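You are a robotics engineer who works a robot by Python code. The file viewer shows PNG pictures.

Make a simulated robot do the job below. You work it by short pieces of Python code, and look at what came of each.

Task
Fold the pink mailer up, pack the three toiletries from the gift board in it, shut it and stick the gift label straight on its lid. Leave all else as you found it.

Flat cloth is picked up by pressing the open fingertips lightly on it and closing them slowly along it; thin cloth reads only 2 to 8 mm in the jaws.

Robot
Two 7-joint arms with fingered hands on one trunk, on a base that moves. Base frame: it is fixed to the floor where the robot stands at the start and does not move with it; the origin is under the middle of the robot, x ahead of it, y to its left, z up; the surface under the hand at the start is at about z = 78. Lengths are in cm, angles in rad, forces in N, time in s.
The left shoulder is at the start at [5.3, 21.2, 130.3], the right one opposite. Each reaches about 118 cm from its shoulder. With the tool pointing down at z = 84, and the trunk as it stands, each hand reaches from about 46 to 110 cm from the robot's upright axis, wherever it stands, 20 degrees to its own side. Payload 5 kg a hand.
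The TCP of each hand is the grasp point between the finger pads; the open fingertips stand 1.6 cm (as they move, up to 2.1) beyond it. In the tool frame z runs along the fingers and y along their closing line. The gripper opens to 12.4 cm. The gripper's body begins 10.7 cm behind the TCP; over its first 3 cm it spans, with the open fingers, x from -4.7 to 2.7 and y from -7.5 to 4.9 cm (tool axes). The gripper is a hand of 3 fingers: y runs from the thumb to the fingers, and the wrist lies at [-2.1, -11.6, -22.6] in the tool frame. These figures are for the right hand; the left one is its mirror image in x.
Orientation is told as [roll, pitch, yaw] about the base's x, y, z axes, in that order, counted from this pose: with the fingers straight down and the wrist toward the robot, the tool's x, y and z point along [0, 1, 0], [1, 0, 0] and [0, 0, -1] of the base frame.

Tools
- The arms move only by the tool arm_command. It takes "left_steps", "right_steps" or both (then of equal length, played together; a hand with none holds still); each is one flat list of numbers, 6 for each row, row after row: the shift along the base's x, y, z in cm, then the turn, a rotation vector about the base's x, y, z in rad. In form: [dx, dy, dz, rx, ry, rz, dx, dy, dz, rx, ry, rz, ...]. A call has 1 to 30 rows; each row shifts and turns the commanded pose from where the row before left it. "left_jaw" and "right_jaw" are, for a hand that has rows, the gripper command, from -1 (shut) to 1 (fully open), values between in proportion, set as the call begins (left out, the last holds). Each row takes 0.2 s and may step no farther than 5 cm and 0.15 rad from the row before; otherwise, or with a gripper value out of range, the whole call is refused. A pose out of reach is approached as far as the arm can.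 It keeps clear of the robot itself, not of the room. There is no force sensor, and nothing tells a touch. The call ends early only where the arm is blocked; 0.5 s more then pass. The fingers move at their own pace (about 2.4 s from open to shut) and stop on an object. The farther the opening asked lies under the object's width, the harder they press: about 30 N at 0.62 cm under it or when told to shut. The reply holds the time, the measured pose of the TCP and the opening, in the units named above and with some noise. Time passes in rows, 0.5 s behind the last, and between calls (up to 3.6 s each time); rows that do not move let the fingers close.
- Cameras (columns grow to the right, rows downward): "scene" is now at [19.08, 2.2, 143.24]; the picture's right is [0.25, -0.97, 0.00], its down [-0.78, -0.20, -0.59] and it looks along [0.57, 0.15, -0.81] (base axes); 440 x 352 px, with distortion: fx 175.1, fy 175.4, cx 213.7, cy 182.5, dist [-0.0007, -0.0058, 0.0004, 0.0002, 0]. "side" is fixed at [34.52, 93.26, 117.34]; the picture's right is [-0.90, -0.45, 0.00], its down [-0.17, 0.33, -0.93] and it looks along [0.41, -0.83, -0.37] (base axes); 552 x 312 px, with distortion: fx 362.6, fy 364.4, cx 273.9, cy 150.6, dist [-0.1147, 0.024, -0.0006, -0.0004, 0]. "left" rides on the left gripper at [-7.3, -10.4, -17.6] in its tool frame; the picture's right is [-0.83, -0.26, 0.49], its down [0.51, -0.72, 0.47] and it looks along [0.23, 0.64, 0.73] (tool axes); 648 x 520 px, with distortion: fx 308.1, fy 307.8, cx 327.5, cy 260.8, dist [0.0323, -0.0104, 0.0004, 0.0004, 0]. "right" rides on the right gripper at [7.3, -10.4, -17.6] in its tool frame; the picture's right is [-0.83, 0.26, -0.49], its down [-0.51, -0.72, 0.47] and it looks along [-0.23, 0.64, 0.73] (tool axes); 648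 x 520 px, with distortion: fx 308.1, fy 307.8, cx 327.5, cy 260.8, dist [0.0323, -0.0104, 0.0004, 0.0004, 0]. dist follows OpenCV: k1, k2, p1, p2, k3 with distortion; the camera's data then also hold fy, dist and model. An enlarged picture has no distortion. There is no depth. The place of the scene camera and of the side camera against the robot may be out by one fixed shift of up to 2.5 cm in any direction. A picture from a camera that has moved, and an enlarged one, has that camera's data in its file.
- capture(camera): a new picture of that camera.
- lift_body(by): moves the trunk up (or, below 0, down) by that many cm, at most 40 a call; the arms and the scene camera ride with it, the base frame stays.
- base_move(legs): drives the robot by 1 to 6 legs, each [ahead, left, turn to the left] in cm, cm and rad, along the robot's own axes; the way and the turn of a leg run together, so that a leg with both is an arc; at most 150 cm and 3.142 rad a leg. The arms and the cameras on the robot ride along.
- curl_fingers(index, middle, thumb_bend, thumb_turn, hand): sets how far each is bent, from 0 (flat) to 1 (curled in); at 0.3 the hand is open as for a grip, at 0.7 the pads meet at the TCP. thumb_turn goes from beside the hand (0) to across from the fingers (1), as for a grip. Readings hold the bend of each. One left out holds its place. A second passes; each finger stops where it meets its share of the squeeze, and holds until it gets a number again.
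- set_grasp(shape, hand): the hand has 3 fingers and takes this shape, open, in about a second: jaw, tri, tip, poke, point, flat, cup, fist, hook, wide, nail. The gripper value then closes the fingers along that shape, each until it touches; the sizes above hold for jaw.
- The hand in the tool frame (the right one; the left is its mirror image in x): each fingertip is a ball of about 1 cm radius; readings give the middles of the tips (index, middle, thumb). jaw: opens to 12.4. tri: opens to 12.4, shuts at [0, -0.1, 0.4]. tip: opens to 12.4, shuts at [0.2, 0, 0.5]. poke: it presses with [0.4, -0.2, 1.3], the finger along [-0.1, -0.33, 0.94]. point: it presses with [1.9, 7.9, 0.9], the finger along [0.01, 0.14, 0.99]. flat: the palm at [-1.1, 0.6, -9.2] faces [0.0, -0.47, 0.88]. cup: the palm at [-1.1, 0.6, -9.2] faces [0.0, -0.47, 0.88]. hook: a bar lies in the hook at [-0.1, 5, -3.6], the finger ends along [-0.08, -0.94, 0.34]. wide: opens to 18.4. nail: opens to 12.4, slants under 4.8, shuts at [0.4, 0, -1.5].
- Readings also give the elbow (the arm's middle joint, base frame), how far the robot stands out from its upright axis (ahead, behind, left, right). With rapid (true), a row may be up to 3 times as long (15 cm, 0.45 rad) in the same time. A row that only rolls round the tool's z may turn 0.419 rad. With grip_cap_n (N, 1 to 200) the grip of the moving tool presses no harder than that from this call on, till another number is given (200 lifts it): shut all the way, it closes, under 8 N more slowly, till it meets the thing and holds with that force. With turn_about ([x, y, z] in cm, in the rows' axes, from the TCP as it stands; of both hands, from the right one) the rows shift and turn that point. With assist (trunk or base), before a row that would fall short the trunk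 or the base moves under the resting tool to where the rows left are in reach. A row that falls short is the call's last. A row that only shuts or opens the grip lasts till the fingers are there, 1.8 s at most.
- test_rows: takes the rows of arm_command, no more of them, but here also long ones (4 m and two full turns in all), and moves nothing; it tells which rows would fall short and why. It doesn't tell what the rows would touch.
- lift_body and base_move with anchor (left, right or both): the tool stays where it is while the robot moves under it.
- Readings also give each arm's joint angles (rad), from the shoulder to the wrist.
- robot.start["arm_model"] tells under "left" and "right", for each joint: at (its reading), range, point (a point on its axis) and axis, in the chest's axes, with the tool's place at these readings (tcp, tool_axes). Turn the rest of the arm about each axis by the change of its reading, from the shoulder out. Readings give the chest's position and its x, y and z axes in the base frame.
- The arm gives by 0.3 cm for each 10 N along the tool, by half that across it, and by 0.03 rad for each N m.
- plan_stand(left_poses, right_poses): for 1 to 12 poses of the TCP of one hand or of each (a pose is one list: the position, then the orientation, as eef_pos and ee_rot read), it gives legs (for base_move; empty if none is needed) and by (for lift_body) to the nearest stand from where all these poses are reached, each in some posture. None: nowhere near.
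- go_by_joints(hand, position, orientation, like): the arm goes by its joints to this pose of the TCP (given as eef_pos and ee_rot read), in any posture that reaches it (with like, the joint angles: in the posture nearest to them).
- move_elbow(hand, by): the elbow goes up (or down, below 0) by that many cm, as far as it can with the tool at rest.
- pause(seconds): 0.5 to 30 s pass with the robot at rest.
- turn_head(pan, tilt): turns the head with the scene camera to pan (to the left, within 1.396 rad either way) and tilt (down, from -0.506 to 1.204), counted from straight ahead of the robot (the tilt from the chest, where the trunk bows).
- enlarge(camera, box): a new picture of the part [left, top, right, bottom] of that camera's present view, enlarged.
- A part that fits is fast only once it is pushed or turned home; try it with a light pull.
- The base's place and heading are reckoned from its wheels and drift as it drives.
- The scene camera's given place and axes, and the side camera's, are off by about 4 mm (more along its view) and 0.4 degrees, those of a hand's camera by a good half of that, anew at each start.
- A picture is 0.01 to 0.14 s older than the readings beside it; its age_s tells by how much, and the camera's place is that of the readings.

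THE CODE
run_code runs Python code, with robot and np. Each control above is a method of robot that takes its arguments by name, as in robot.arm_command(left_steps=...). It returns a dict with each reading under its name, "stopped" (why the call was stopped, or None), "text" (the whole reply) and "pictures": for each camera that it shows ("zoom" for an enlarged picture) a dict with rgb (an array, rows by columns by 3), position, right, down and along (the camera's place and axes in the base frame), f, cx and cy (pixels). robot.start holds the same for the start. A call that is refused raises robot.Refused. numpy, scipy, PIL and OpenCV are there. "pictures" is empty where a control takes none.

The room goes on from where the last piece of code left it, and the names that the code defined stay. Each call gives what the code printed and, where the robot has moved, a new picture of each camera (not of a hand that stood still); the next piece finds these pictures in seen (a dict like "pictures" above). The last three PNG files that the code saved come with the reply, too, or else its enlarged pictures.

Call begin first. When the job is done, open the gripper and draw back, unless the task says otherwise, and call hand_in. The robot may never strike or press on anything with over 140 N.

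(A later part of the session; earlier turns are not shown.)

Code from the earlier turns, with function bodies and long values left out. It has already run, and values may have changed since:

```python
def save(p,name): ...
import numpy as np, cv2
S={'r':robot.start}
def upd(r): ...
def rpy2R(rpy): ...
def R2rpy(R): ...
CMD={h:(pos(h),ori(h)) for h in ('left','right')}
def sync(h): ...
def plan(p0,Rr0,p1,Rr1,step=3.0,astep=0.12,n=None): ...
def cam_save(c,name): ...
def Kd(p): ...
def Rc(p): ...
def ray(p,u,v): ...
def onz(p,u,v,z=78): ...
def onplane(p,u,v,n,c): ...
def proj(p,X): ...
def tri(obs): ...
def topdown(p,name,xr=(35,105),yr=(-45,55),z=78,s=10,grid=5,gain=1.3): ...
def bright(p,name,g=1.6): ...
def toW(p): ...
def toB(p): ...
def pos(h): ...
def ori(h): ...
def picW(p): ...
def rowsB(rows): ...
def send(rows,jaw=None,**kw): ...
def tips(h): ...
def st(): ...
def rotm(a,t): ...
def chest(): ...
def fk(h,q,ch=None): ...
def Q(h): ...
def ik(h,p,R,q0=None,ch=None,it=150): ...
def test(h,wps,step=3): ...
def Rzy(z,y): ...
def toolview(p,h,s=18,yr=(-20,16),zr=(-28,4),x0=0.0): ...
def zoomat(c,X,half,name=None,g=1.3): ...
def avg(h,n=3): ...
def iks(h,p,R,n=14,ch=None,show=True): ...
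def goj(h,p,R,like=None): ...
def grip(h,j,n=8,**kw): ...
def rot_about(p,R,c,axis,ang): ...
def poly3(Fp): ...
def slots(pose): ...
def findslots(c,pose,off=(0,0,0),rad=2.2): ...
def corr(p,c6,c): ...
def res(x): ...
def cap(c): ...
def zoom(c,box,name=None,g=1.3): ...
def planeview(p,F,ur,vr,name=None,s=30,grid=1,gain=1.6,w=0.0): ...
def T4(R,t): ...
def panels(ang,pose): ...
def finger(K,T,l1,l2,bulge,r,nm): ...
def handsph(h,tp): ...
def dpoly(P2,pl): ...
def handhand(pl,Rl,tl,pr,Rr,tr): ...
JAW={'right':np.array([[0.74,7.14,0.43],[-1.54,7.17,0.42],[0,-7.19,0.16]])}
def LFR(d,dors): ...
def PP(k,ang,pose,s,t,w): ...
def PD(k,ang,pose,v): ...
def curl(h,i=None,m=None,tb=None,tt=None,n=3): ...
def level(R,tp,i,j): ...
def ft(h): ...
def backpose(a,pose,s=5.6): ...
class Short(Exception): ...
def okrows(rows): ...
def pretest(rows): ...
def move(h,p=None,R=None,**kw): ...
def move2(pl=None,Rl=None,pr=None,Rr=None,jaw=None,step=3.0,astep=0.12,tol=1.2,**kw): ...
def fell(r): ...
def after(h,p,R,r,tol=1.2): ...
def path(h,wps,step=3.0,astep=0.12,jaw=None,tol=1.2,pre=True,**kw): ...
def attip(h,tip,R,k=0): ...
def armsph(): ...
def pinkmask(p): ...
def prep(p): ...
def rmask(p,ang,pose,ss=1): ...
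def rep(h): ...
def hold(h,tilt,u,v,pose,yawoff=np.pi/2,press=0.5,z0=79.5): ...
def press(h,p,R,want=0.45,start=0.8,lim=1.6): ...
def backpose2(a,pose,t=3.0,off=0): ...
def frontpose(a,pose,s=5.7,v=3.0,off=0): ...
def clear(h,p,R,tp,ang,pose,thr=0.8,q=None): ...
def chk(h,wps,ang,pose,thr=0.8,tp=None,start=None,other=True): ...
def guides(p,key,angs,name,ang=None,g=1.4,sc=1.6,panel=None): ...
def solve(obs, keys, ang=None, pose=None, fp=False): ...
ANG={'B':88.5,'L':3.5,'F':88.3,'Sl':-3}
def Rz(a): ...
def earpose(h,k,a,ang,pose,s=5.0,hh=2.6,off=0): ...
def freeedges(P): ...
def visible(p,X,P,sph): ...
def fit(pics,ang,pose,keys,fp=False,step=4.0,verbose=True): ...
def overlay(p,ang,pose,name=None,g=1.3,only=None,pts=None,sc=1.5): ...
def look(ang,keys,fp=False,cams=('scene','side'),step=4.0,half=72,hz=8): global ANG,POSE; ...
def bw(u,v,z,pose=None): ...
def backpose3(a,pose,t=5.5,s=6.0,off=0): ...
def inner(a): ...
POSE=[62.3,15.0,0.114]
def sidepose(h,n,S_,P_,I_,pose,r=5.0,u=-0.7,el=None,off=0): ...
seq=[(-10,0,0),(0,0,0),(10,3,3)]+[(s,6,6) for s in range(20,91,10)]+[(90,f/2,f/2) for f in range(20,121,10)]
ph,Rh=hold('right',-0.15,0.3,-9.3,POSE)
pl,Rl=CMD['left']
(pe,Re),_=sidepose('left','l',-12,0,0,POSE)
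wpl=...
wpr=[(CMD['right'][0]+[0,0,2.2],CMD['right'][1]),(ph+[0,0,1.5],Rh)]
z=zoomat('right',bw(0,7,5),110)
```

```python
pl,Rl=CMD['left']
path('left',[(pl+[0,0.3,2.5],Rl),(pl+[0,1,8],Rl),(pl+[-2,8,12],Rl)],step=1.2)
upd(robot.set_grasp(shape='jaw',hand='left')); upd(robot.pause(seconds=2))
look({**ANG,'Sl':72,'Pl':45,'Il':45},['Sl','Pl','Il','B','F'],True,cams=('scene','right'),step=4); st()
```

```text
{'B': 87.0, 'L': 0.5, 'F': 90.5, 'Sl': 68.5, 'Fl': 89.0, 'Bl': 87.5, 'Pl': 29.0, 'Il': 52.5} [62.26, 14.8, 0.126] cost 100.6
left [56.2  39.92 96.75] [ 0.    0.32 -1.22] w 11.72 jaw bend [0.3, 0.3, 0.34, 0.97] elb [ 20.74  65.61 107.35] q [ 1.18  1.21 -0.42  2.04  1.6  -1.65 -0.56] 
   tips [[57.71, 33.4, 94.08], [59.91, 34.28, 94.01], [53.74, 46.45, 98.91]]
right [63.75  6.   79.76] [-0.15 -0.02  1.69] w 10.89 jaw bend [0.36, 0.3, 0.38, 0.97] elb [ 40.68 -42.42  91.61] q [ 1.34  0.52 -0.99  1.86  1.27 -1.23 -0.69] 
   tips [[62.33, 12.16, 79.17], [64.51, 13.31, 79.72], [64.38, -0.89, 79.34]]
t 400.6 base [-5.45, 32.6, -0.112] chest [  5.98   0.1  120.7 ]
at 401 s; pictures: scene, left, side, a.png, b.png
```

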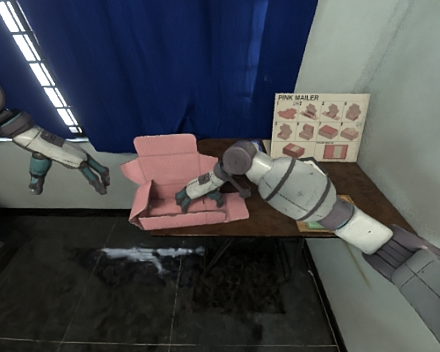

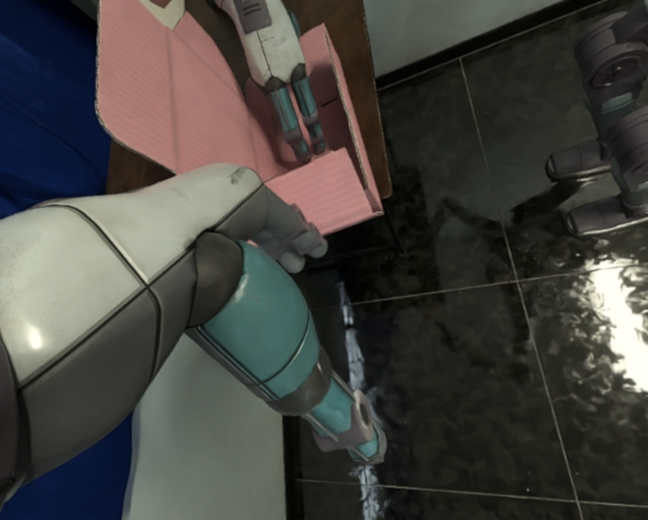

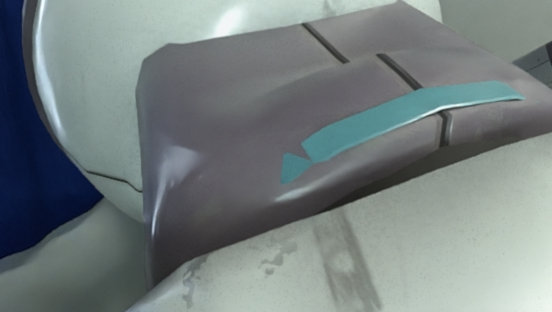

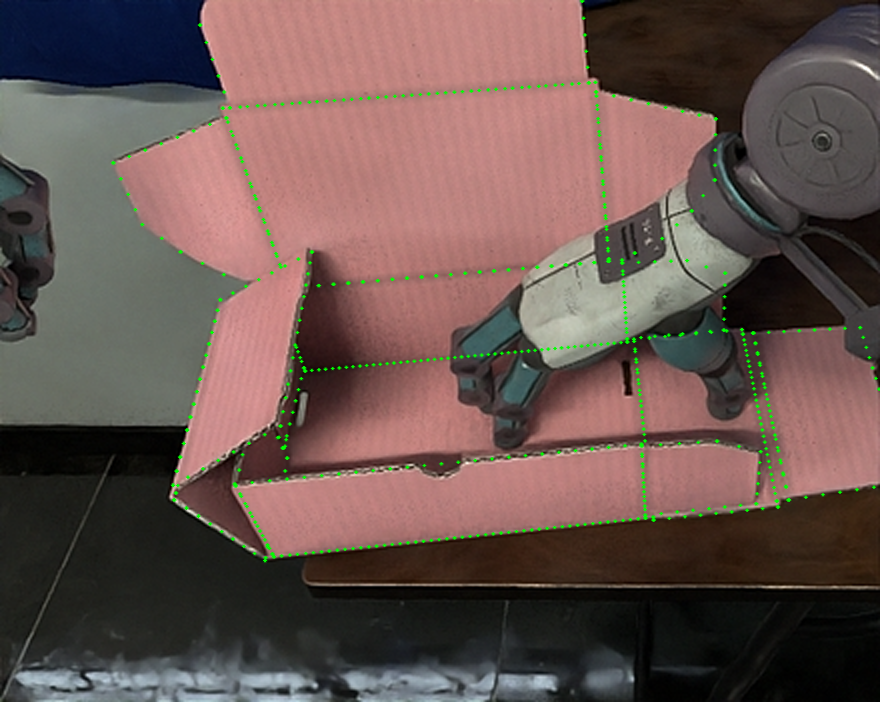

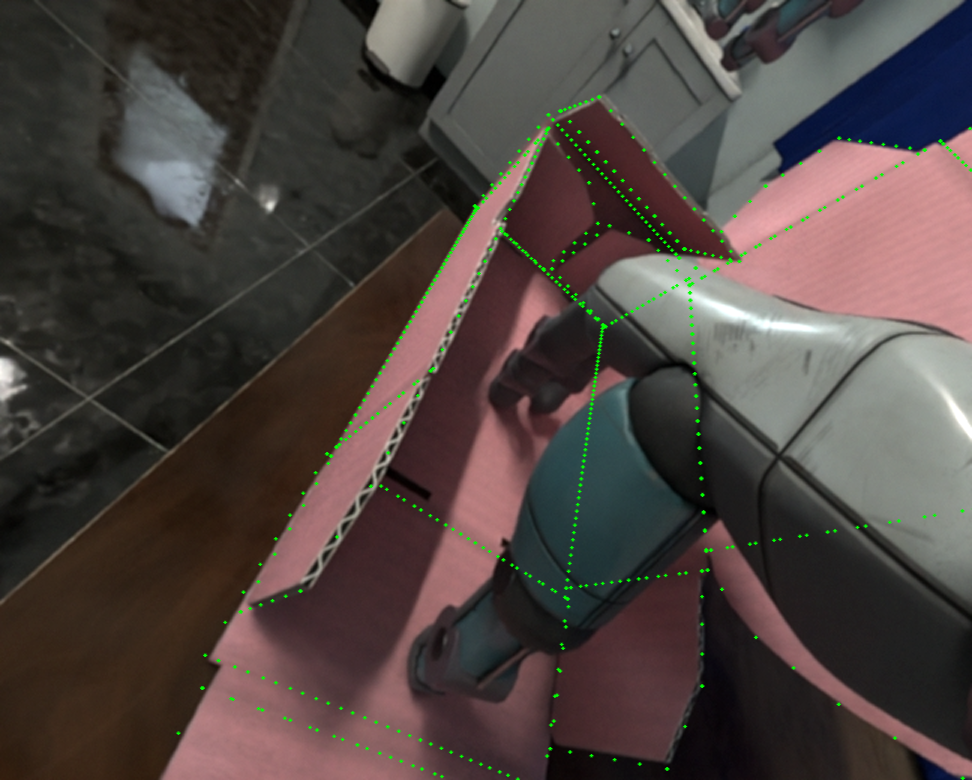

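```python
def jawtips(h,w):
    y=w/2+1.0; t=np.array([[0.85,y,0.45],[-1.55,y,0.48],[0,-y,0.3]]); return t*([1,1,1] if h=='right' else [-1,1,1])
def jcmd(w): return float(np.clip(w/12.4*2-1,-1,1))
def rollpose(h,n,S_,phi,pose,r,zt,u=-0.5,toff=0,foff=0):
    side=1 if n=='l' else -1; an={'S'+n:S_,'P'+n:phi/2,'I'+n:phi/2}
    F=PP('I'+n,an,pose,r,-side*u,-1.15-foff); T=PP('S'+n,an,pose,zt,-side*u,-1.25-toff)
    y=F-T; d=np.linalg.norm(y); y/=d; ux=Rz(pose[2])@np.array([1.,0,0]); z=np.cross(ux,y); z*=-np.sign(z[2]); R=Rzy(z,y)
    return ((F+T)/2-0.4*z,R),d-2,an
sched=[(68,82,5.6,5.6,1.5,2.0),(78,82,5.6,5.6,0,1.2),(88,82,5.6,5.4,0,0.3),(88,95,5.6,5.2,0,0),(88,108,5.6,5.0,0,0),(88,120,5.5,4.6,0,0),(88,130,5.4,4.2,0,0),(88,140,5.3,3.8,0,0),(88,150,5.2,3.3,0,0),(89,160,5.1,2.9,0,0),(89,168,5.0,2.6,0,0),(90,175,5.0,2.4,0,0),(90,180,5.0,2.3,0,0)]
q=Q('left')
for S_,phi,r,zt,to,fo in sched:
    (p,R),w,an=rollpose('left','l',S_,phi,POSE,r,zt,toff=to,foff=fo); q,e=ik('left',p,R,q)
    print(S_,phi,p,'w %.1f'%w,round(e,1),q[5].round(2),clear('left',p,R,jawtips('left',w),{**ANG,**an},POSE,0.5,q=q),handhand(p,R,jawtips('left',w),pos('right'),ori('right'),ft('right')))
```

```text
68 82 [60.12 27.69 86.88] w 8.3 0.0 -1.33  ('mid_tip', 'mid_prox', np.float64(10.2))
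78 82 [60.42 25.3  86.91] w 6.7 0.0 -1.24 thb_tip/Sl 0.2; ('mid_tip', 'mid_prox', np.float64(7.5))
88 82 [60.63 23.69 86.23] w 6.4 0.0 -1.16 thb_tip/Sl 0.2; mid_tip/Il 0.3; idx_tip/Il 0.3; ('mid_tip', 'mid_prox', np.float64(4.9))
88 95 [60.66 23.4  85.36] w 6.1 0.0 -1.15 mid_tip/Il -0.0; idx_tip/Il 0.0; thb_tip/Sl 0.2; ('mid_tip', 'mid_prox', np.float64(4.2))
88 108 [60.68 23.29 84.6 ] w 5.8 0.0 -1.18 mid_tip/Il -0.0; idx_tip/Il 0.0; thb_tip/Sl 0.2; ('mid_dist', 'mid_prox', np.float64(3.8))
88 120 [60.66 23.38 83.82] w 5.3 0.0 -1.21 mid_tip/Il -0.0; idx_tip/Il 0.0; thb_tip/Sl 0.2; thb_dist/Sl 0.4; ('mid_dist', 'mid_prox', np.float64(3.4))
88 130 [60.64 23.55 83.17] w 4.8 0.0 -1.23 mid_tip/Il -0.0; idx_tip/Il 0.0; thb_tip/Sl 0.2; thb_dist/Sl 0.4; ('mid_dist', 'mid_prox', np.float64(3.1))
88 140 [60.61 23.79 82.57] w 4.2 0.0 -1.25 mid_tip/Il 0.0; idx_tip/Il 0.0; thb_tip/Sl 0.2; thb_dist/Sl 0.3; ('mid_prox', 'mid_prox', np.float64(2.8))
88 150 [60.57 24.09 81.98] w 3.5 0.0 -1.26 mid_tip/Il 0.0; idx_tip/Il 0.0; thb_tip/Sl 0.2; thb_dist/Sl 0.3; ('mid_prox', 'mid_prox', np.float64(2.9))
89 160 [60.54 24.39 81.48] w 2.8 0.0 -1.28 mid_tip/Il 0.0; idx_tip/Il 0.0; thb_tip/Sl 0.2; thb_dist/Sl 0.3; ('mid_prox', 'mid_prox', np.float64(3.1))
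89 168 [60.5  24.71 81.17] w 2.1 0.0 -1.28 mid_tip/Il 0.0; idx_tip/Il 0.0; thb_tip/Sl 0.2; thb_dist/Sl 0.3; ('mid_prox', 'mid_prox', np.float64(3.6))
90 175 [60.47 24.93 80.92] w 1.5 0.0 -1.3 mid_tip/Il 0.0; idx_tip/Il 0.0; thb_tip/Sl 0.1; thb_dist/Sl 0.2; thb_dist/Pl 0.3; thb_tip/Fl 0.5; ('mid_prox', 'mid_prox', np.float64(3.8))
90 180 [60.44 25.14 80.8 ] w 1.1 0.0 -1.31 mid_tip/Il 0.0; idx_tip/Il 0.0; thb_tip/Sl 0.1; thb_dist/Sl 0.2; thb_dist/Pl 0.3; idx_tip/Fl 0.4; idx_dist/Il 0.5; thb_tip/Fl 0.5; ('mid_prox', 'mid_prox', np.float64(4.1))
at 401 s; pictures: none, as the robot has not moved
```

```python
def rollstep(h,n,row,**kw):
    S_,phi,r,zt,to,fo=row; (p,R),w,an=rollpose(h,n,S_,phi,POSE,r,zt,toff=to,foff=fo)
    move(h,p,R,step=0.6,astep=0.06,jaw=jcmd(w),pre=False,**kw); return an
(p,R),w,an=rollpose('left','l',68,82,POSE,5.6,5.6,toff=1.5,foff=2.0)
wpl=[(p+[0,4,6],R),(p,R)]
if chk('left',wpl,ANG,POSE,tp=jawtips('left',w))>0.3:
    path('left',wpl,jaw=jcmd(w),step=2,grip_cap_n=15); print(ft('left'))
    for row in sched[1:8]: an=rollstep('left','l',row); print(row[:2],S['r']['left_gripper_width'],pos('left')-CMD['left'][0])
    z=zoomat('scene',bw(0,8,5),37); overlay(z,{**ANG,**an},POSE,'a.png',sc=2,pts=tips('left'))
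    z=zoomat('right',bw(0,8,4),110); overlay(z,{**ANG,**an},POSE,'b.png',sc=1.4,g=1.8); rep('left')
```

```text
[[-0.85  5.04  0.46]
 [ 1.66  5.01  0.45]
 [ 0.03 -5.17  0.33]]
err left [ 0.1  -0.22 -0.37]
(78, 82) 6.64 [ 0.1  -0.22 -0.37]
(88, 82) 6.49 [ 0.1  -0.2  -0.26]
(88, 95) 5.46 [ 0.13 -0.13 -0.13]
(88, 108) 5.68 [ 0.19 -0.12 -0.21]
(88, 120) 5.18 [ 0.11 -0.11 -0.14]
(88, 130) 4.48 [ 0.25 -0.03  0.09]
(88, 140) 3.76 [0.19 0.08 0.07]
  e [0.19 0.08 0.07] rot [0.002, 0.001, 0.008] tipz [82.45 82.51 82.16] [[-0.86, 2.48, 0.4], [1.64, 2.71, 0.36], [0.01, -2.8, 0.25]] chest 120.63
at 418 s; pictures: scene, left, side, a.png, b.png
```

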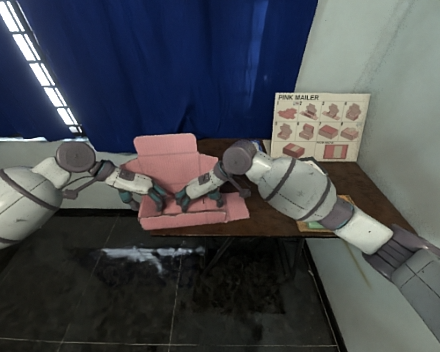

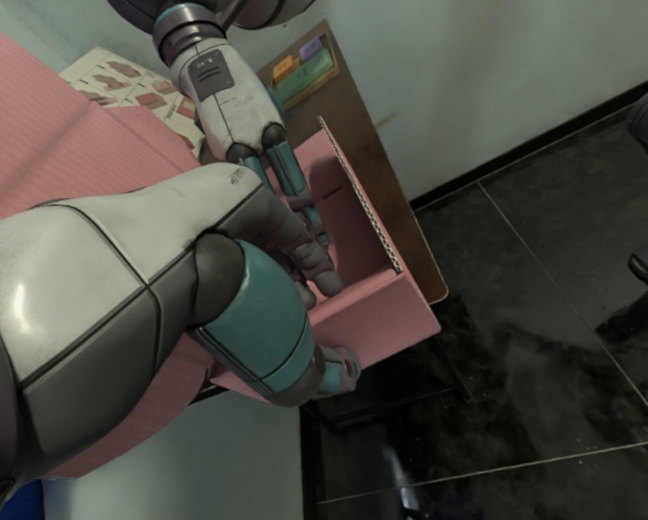

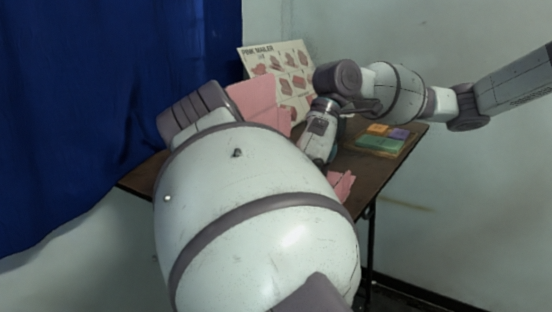

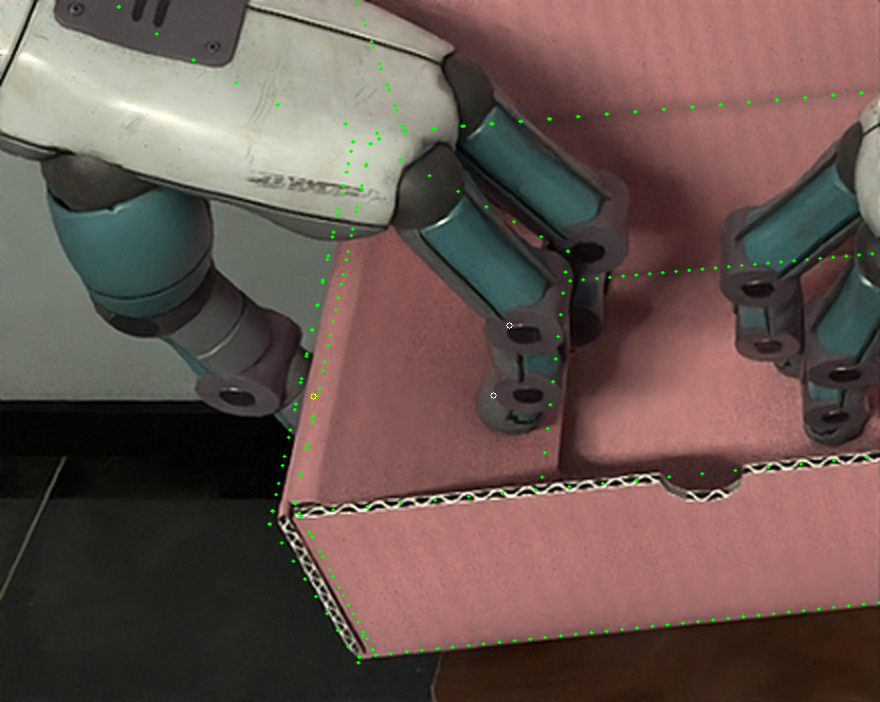

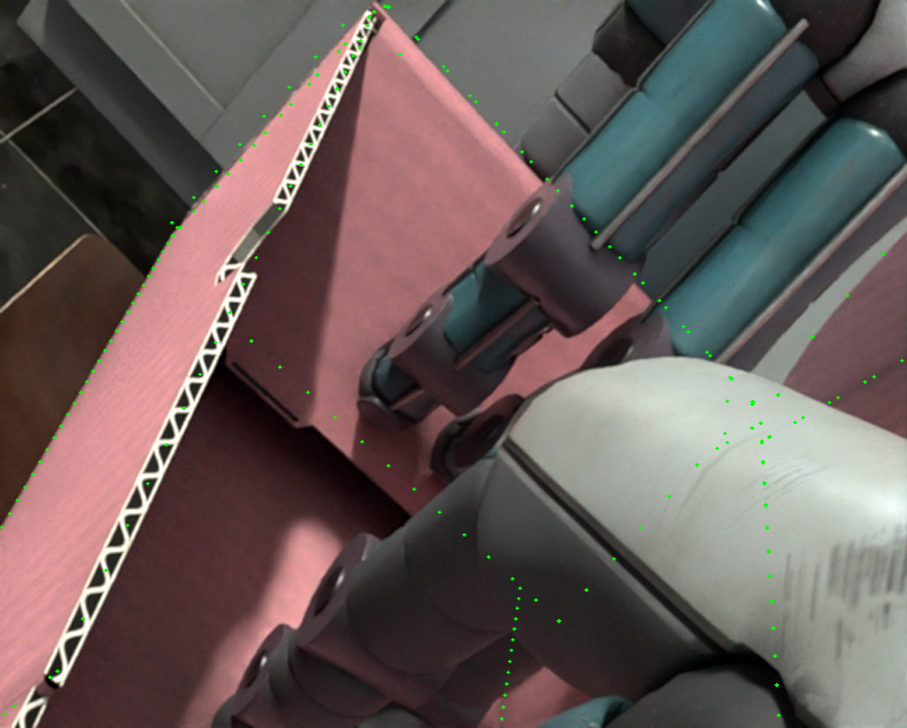

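```python
POSE[1]+=0.15
for row in sched[8:11]: an=rollstep('left','l',row); print(row[:2],S['r']['left_gripper_width'],pos('left')-CMD['left'][0])
z=zoomat('right',bw(-2,9,2),70,'c.png',2.2)
for row in sched[11:]: an=rollstep('left','l',row); print(row[:2],S['r']['left_gripper_width'],pos('left')-CMD['left'][0])
grip('left',jcmd(0.3),4); print(S['r']['left_gripper_width'])
z=zoomat('scene',bw(0,8,5),37); overlay(z,{**ANG,**an},POSE,'a.png',sc=2,pts=tips('left'))
z=zoomat('right',bw(-2,9,2),70,'b.png',2.2); rep('left')
```

```text
(88, 150) 3.46 [ 0.14  0.   -0.14]
(89, 160) 2.93 [ 0.17 -0.01  0.09]
err left [ 0.28 -0.37  0.45]
(89, 168) 2.71 [ 0.28 -0.37  0.45]
err left [ 0.32 -0.59  0.69]
(90, 175) 2.59 [ 0.32 -0.59  0.69]
err left [ 0.24 -0.51  0.86]
(90, 180) 2.58 [ 0.24 -0.51  0.86]
2.58
  e [ 0.24 -0.5   0.86] rot [-0.016, -0.004, 0.001] tipz [81.23 81.33 81.48] [[-0.86, 1.98, 0.4], [1.58, 2.1, 0.3], [0.09, -1.93, 0.21]] chest 120.78
at 428 s; pictures: scene, left, side, c.png, a.png, b.png
```

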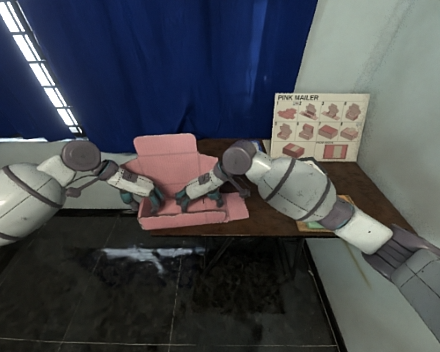

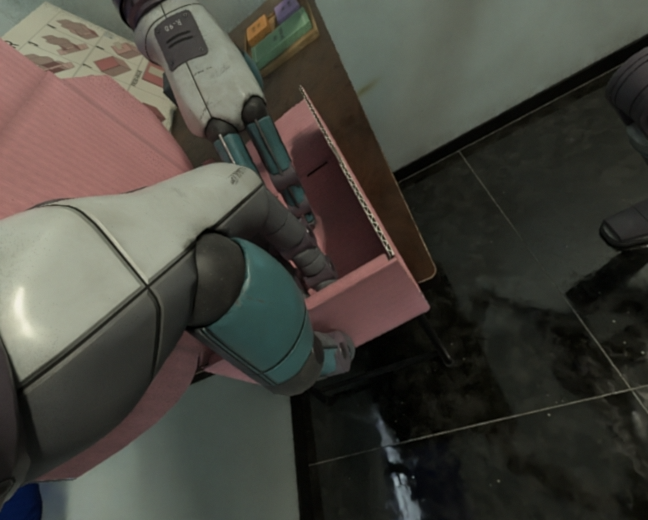

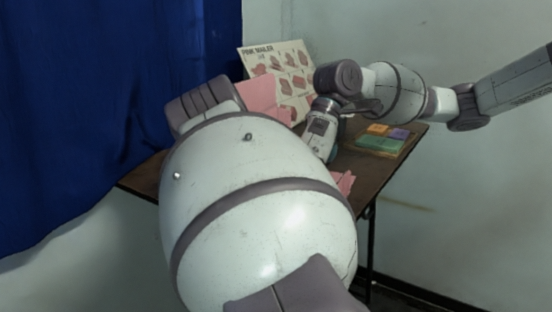

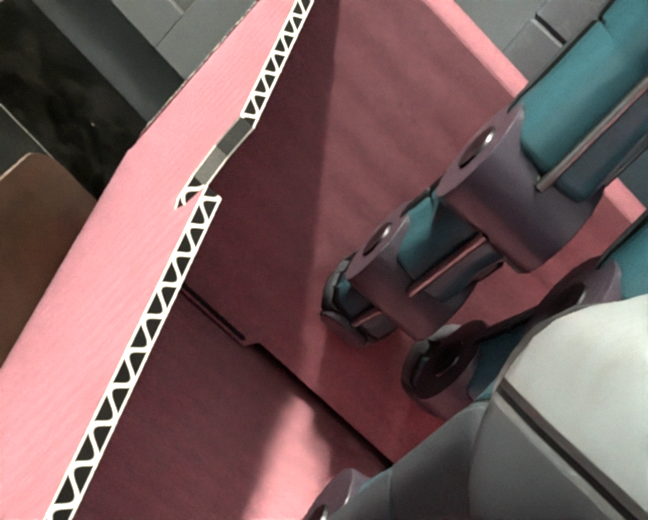

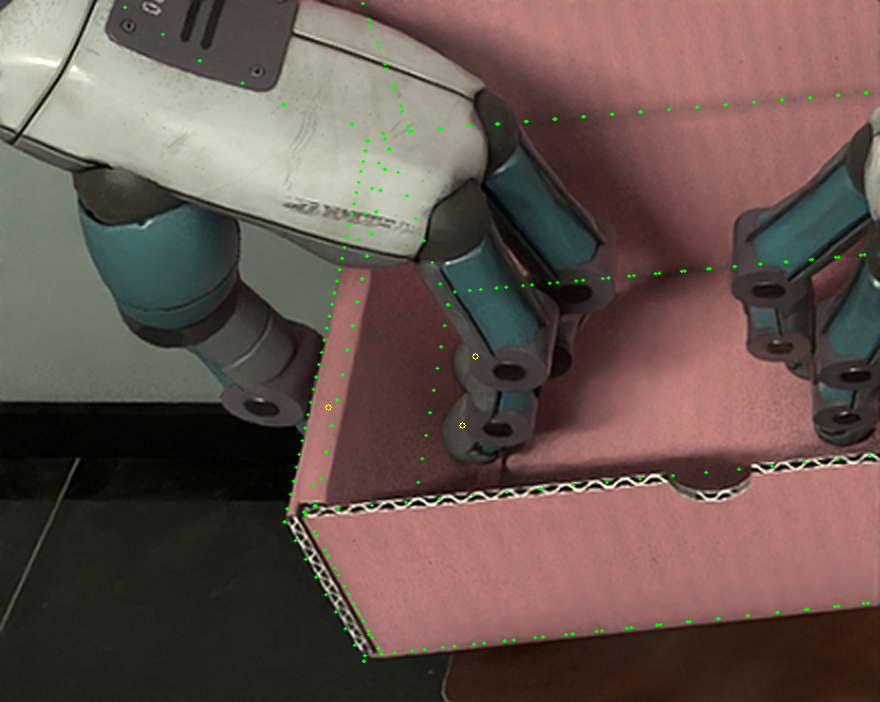

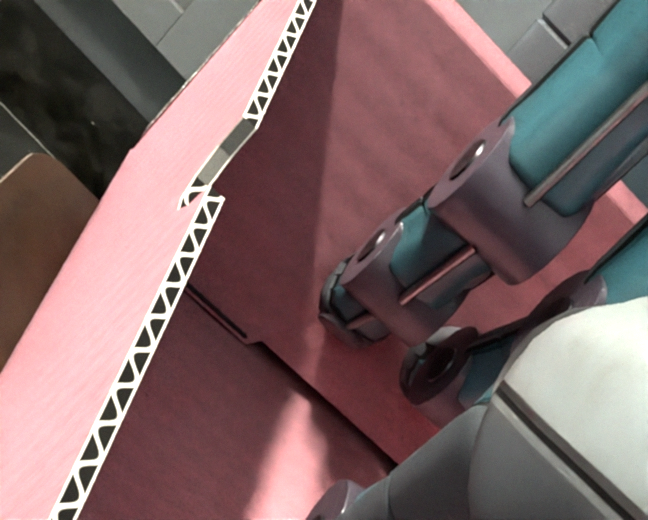

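```python
pl,Rl=CMD['left']
move('left',pl+[0.1,-0.3,0.9],Rl,step=0.4); print(S['r']['left_gripper_width']); rep('left')
grip('left',jcmd(0.3),4); print(S['r']['left_gripper_width']); rep('left')
z=zoomat('right',bw(-2,9,2),70,'a.png',2.2)
z=zoomat('scene',bw(0,8,5),37,'b.png')
```

```text
err left [ 0.2  -0.42  0.03]
2.47
  e [ 0.2  -0.42  0.03] rot [-0.009, 0.001, 0.001] tipz [81.29 81.38 81.47] [[-0.86, 1.98, 0.4], [1.59, 2.02, 0.3], [0.02, -1.93, 0.3]] chest 120.62
2.46
  e [ 0.21 -0.43  0.03] rot [-0.007, -0.001, 0.0] tipz [81.29 81.38 81.48] [[-0.91, 1.9, 0.39], [1.59, 2.02, 0.3], [0.02, -1.93, 0.3]] chest 120.63
at 434 s; pictures: scene, side, a.png, b.png
```

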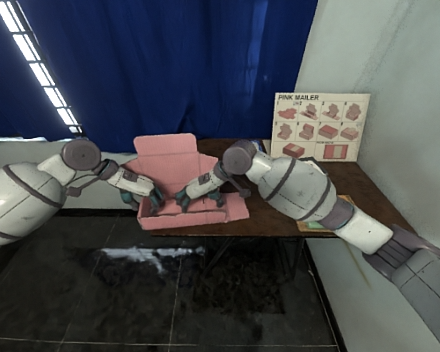

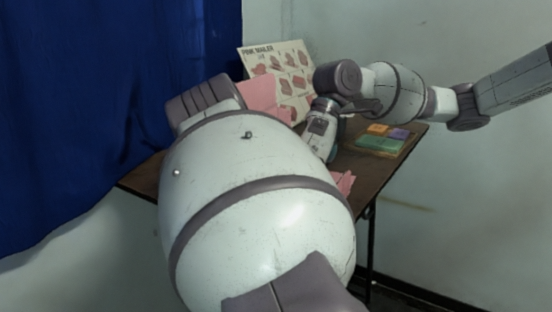

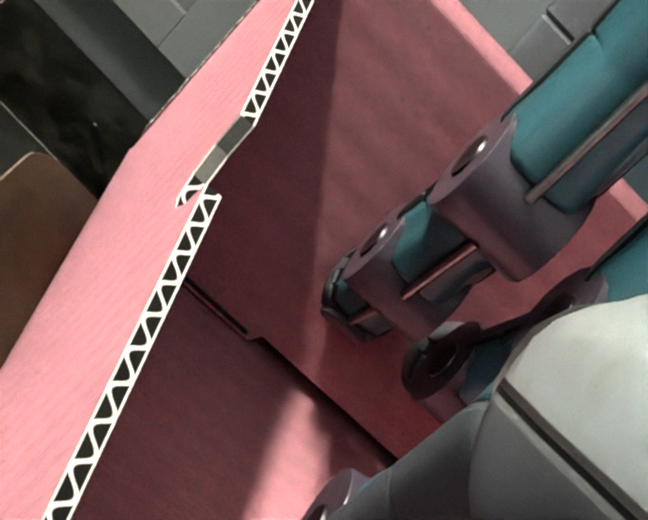

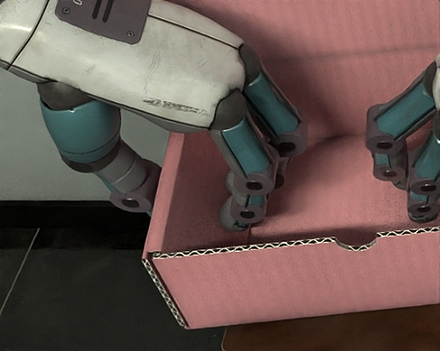

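```python
ux=Rz(POSE[2])@np.array([1.,0,0])
move('left',CMD['left'][0]+[0.1,-0.2,0],jaw=-1,grip_cap_n=22); print(S['r']['left_gripper_width'])
for k in range(3):
    p,R=rot_about(*CMD['left'],tips('left')[2],ux,-0.05); move('left',p,R,pre=False); grip('left',-1,2); print(S['r']['left_gripper_width']); rep('left')
    if S['r']['left_gripper_width']<1.6: break
z=zoomat('right',bw(-2,9,2),70,'a.png',2.2)
z=zoomat('scene',bw(0,8,5),37,'b.png')
```

```text
2.09
2.01
  e [ 0.25 -0.06 -0.15] rot [0.001, -0.002, 0.001] tipz [81.28 81.35 81.35] [[-0.88, 1.69, 0.39], [1.56, 1.86, 0.32], [-0.02, -1.82, 0.26]] chest 120.63
1.97
  e [ 0.21 -0.08 -0.15] rot [0.004, 0.005, 0.003] tipz [81.41 81.4  81.38] [[-0.8, 1.66, 0.43], [1.45, 1.65, 0.43], [0.0, -1.7, 0.24]] chest 120.72
1.99
  e [ 0.04 -0.03 -0.3 ] rot [0.005, -0.003, 0.003] tipz [81.42 81.55 81.2 ] [[-0.8, 1.66, 0.43], [1.59, 1.72, 0.31], [0.05, -1.63, 0.28]] chest 120.71
at 443 s; pictures: scene, left, side, a.png, b.png
```

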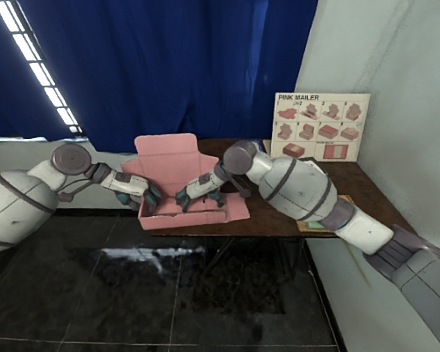

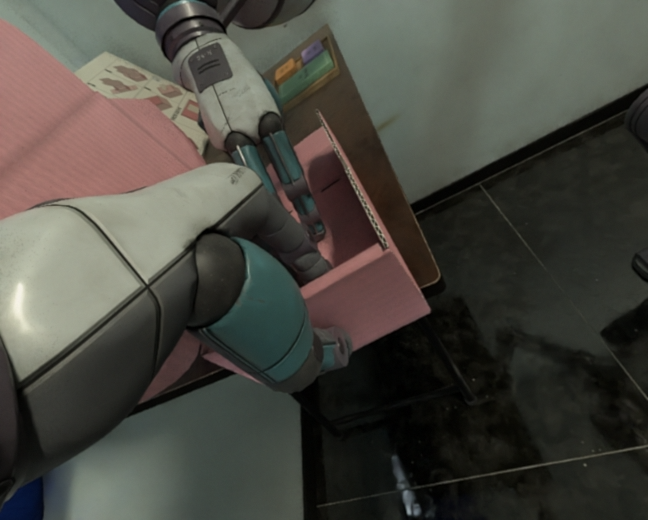

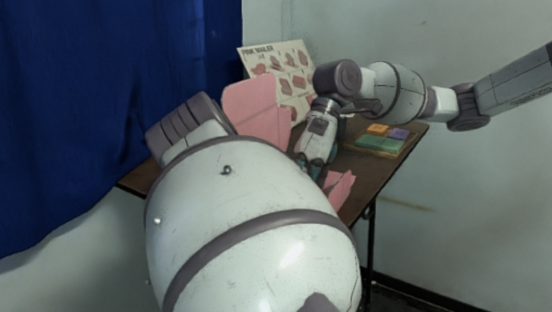

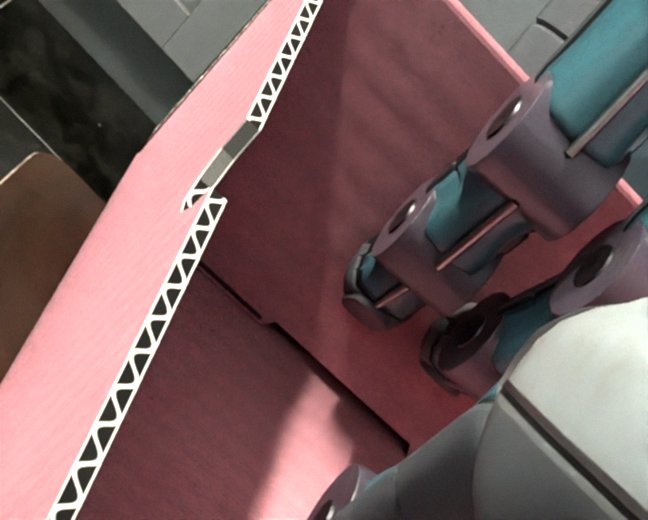

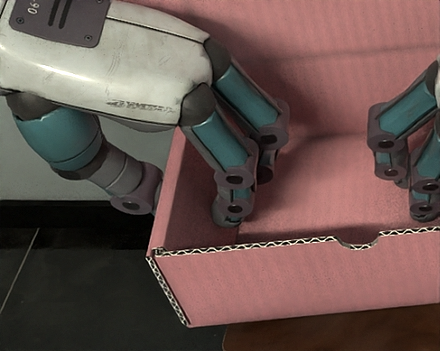

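```python
def tobox(X,pose=None):
    F=panels({},pose or POSE)['base'][0]; return (np.array(X)-F[:3,3])@F[:3,:3]
z=zoomat('right',bw(-2,9,2),70)
print(tobox(onz(z,275,322,78.45)),tobox(onz(z,408,445,78.45)),tobox(onz(z,262,322,78.25)))
print(tobox(tips('left')))
z=zoomat('right',bw(-3,9.5,0.5),54,'a.png',2.6)
z=zoomat('scene',bw(-5,10,4),20,'b.png',1.5)
z=zoomat('left',bw(-5,11,4),70,'c.png',1.5)
```

```text
[-1.86  8.63  0.3 ] [2.51 8.53 0.3 ] [-2.08  8.59  0.1 ]
[[-1.12  8.3   3.27]
 [ 1.27  8.26  3.4 ]
 [-0.28 11.59  3.05]]
at 447 s; pictures: a.png, b.png, c.png
```

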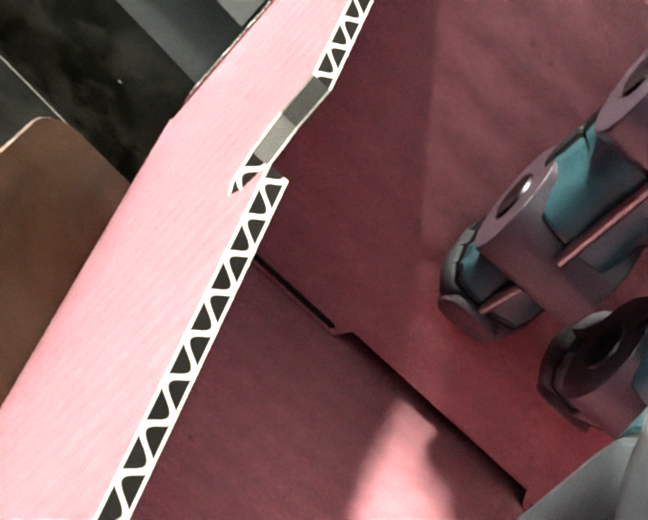

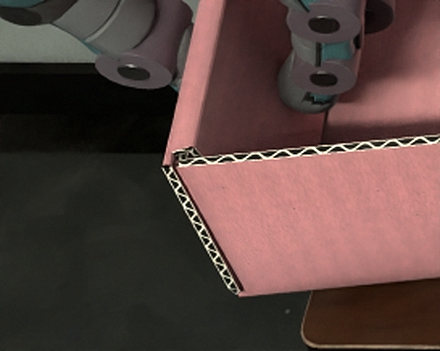

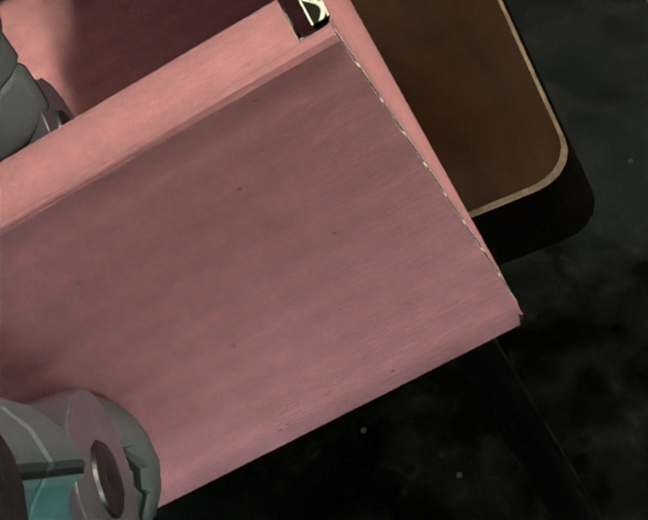

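```python
grip('left',jcmd(4.0),5); print(S['r']['left_gripper_width'])
z=zoomat('right',bw(-2,9,2),70,'c.png',2.2)
R=Rzy([0,0,-1],Rz(POSE[2])@np.array([0,-1.,0])); R=rotm(ux,-0.05)@R
move('left',bw(-0.4,9.55,2.05),R,step=0.6); print(tobox(tips('left')))
grip('left',-1,8,grip_cap_n=200); print(S['r']['left_gripper_width']); rep('left'); print(tobox(tips('left')))
z=zoomat('right',bw(-2,9,2),70,'a.png',2.2)
z=zoomat('scene',bw(0,8,5),37,'b.png')
```

```text
4.09
[[-0.99  6.41  1.51]
 [ 1.41  6.44  1.49]
 [-0.12 12.45  1.39]]
0.73
  e [ 0.2   0.17 -0.29] rot [0.001, -0.003, 0.004] tipz [79.67 79.68 79.58] [[-0.75, 0.58, 0.27], [1.51, 0.65, 0.27], [0.01, -1.78, 0.24]] chest 120.6
[[-0.93  9.1   1.52]
 [ 1.33  9.04  1.53]
 [-0.18 11.46  1.43]]
at 459 s; pictures: scene, left, side, c.png, a.png, b.png
```

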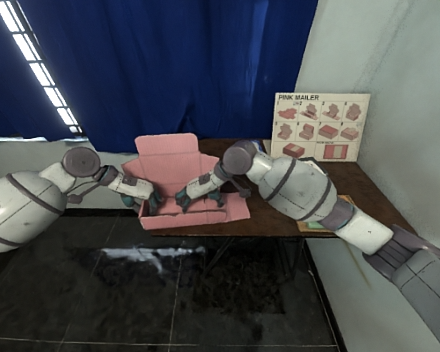

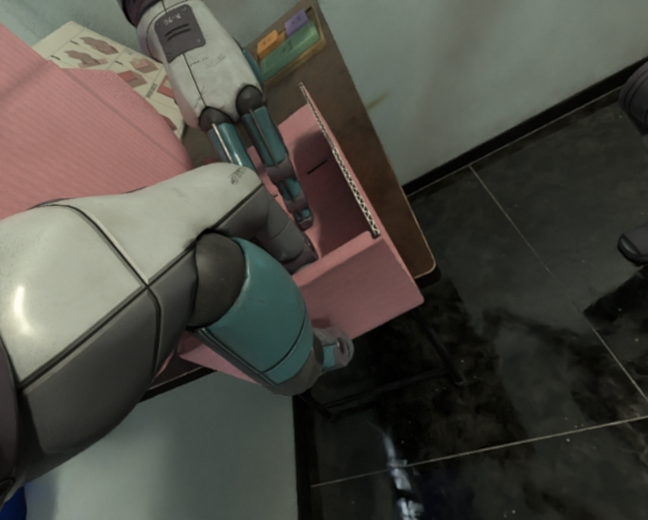

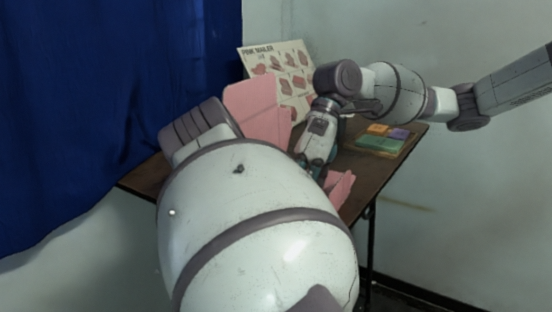

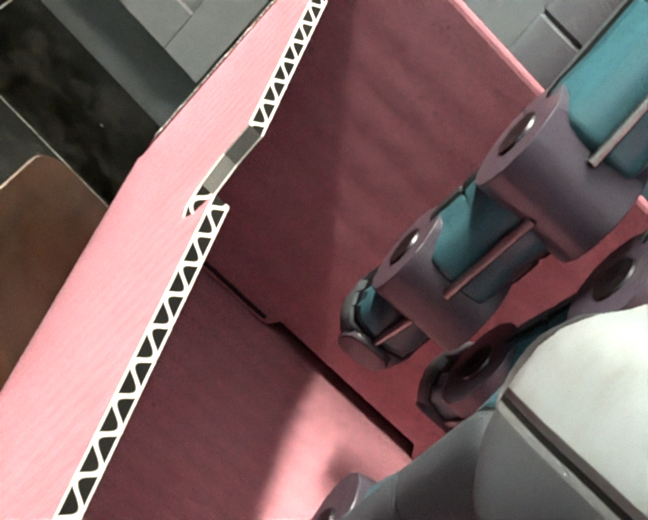

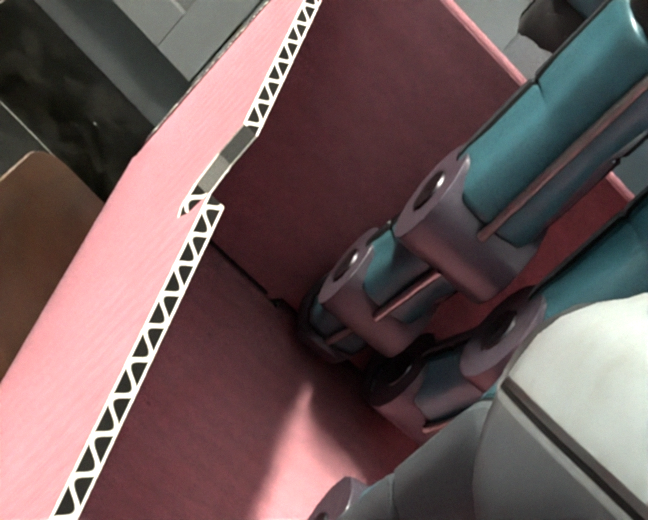

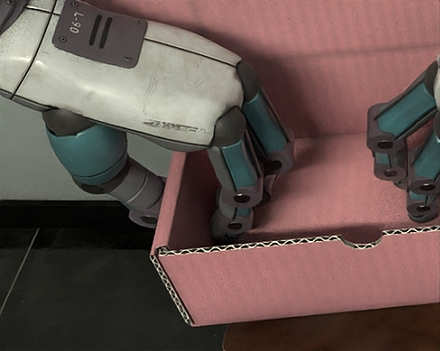

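```python
grip('left',jcmd(4.0),6)
pl,Rl=CMD['left']; move('left',pl+[0,0.6,9],Rl,step=1.5)
z=zoomat('right',bw(-1,9.5,2),80,'a.png',2.2)
z=zoomat('scene',bw(0,8,4),30,'b.png')
z=zoomat('left',bw(-3,11,4),110,'c.png',1.5)
```

```text
at 468 s; pictures: scene, left, side, a.png, b.png, c.png
```

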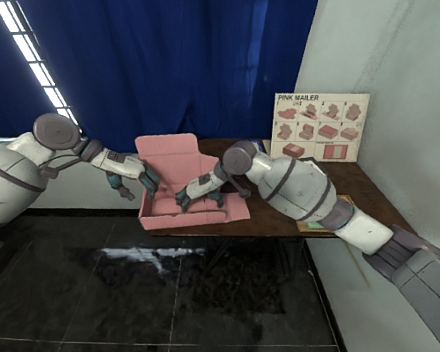

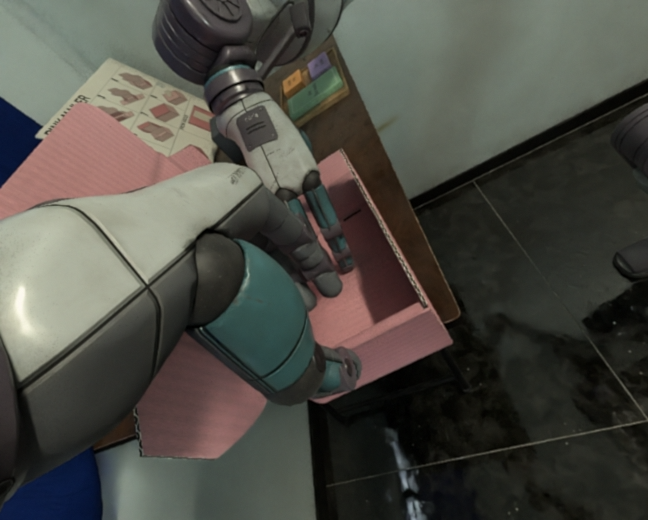

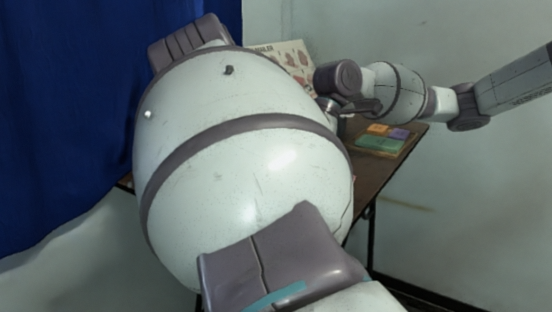

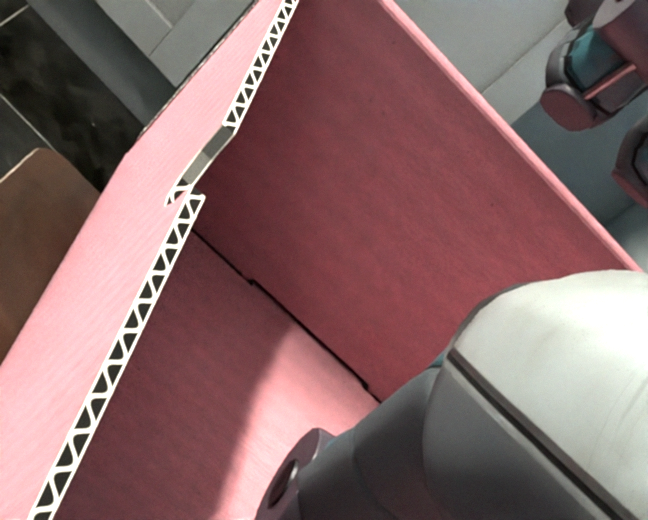

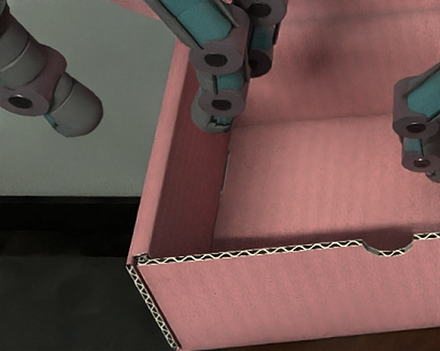

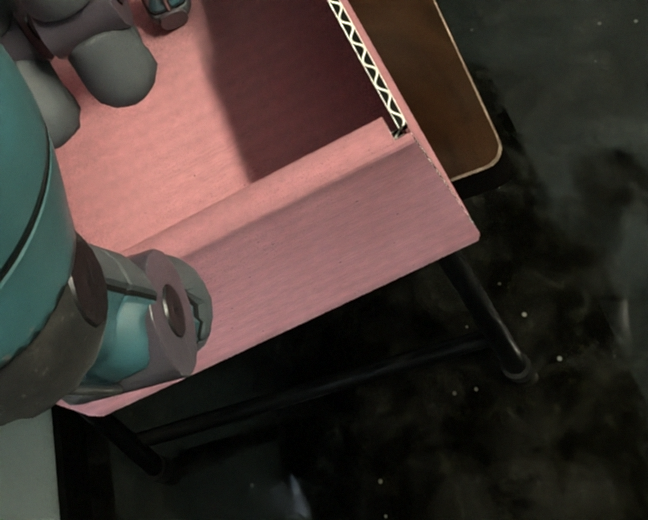

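```python
ANG.update(Sl=90,Pl=90,Il=90)
pr,Rr=CMD['right']
wpr=[(pr+[0,0,3],Rr),(pr+[-1,-2,11],Rr),([58,-22,94],rpy2R([0,-0.1,1.0]))]
chk('right',wpr,ANG,POSE); path('right',wpr,step=2)
look(ANG,['B','L','F','Sl'],True,cams=('scene','right'),step=2)
curl('right',0,1,1,1,n=4)
```

```text
seg 0 [('idx_tip/base', 0.7)]
 seg 2 [('elbow/wall', -3.2), ('forearm/wall', 1.1)]
STOPPED: stopped in row 20 (right hand): the arm was blocked; the commanded pose is now the measured one
PROBLEM right [ 0.8   5.44 -0.73] 0.135 ['stopped in row 20 (right hand): the arm was blocked; the commanded pose is now the measured one']
Traceback (most recent call last):
  File "code66", line 5, in <module>
    chk('right',wpr,ANG,POSE); path('right',wpr,step=2)
                               ~~~~^^^^^^^^^^^^^^^^^^^^
  File "code36", line 19, in path
    after(h,p0,Rr0,r,tol); return r
    ~~~~~^^^^^^^^^^^^^^^^
  File "code36", line 8, in after
    raise Short()
Short
at 475 s; pictures: scene, right, side
```

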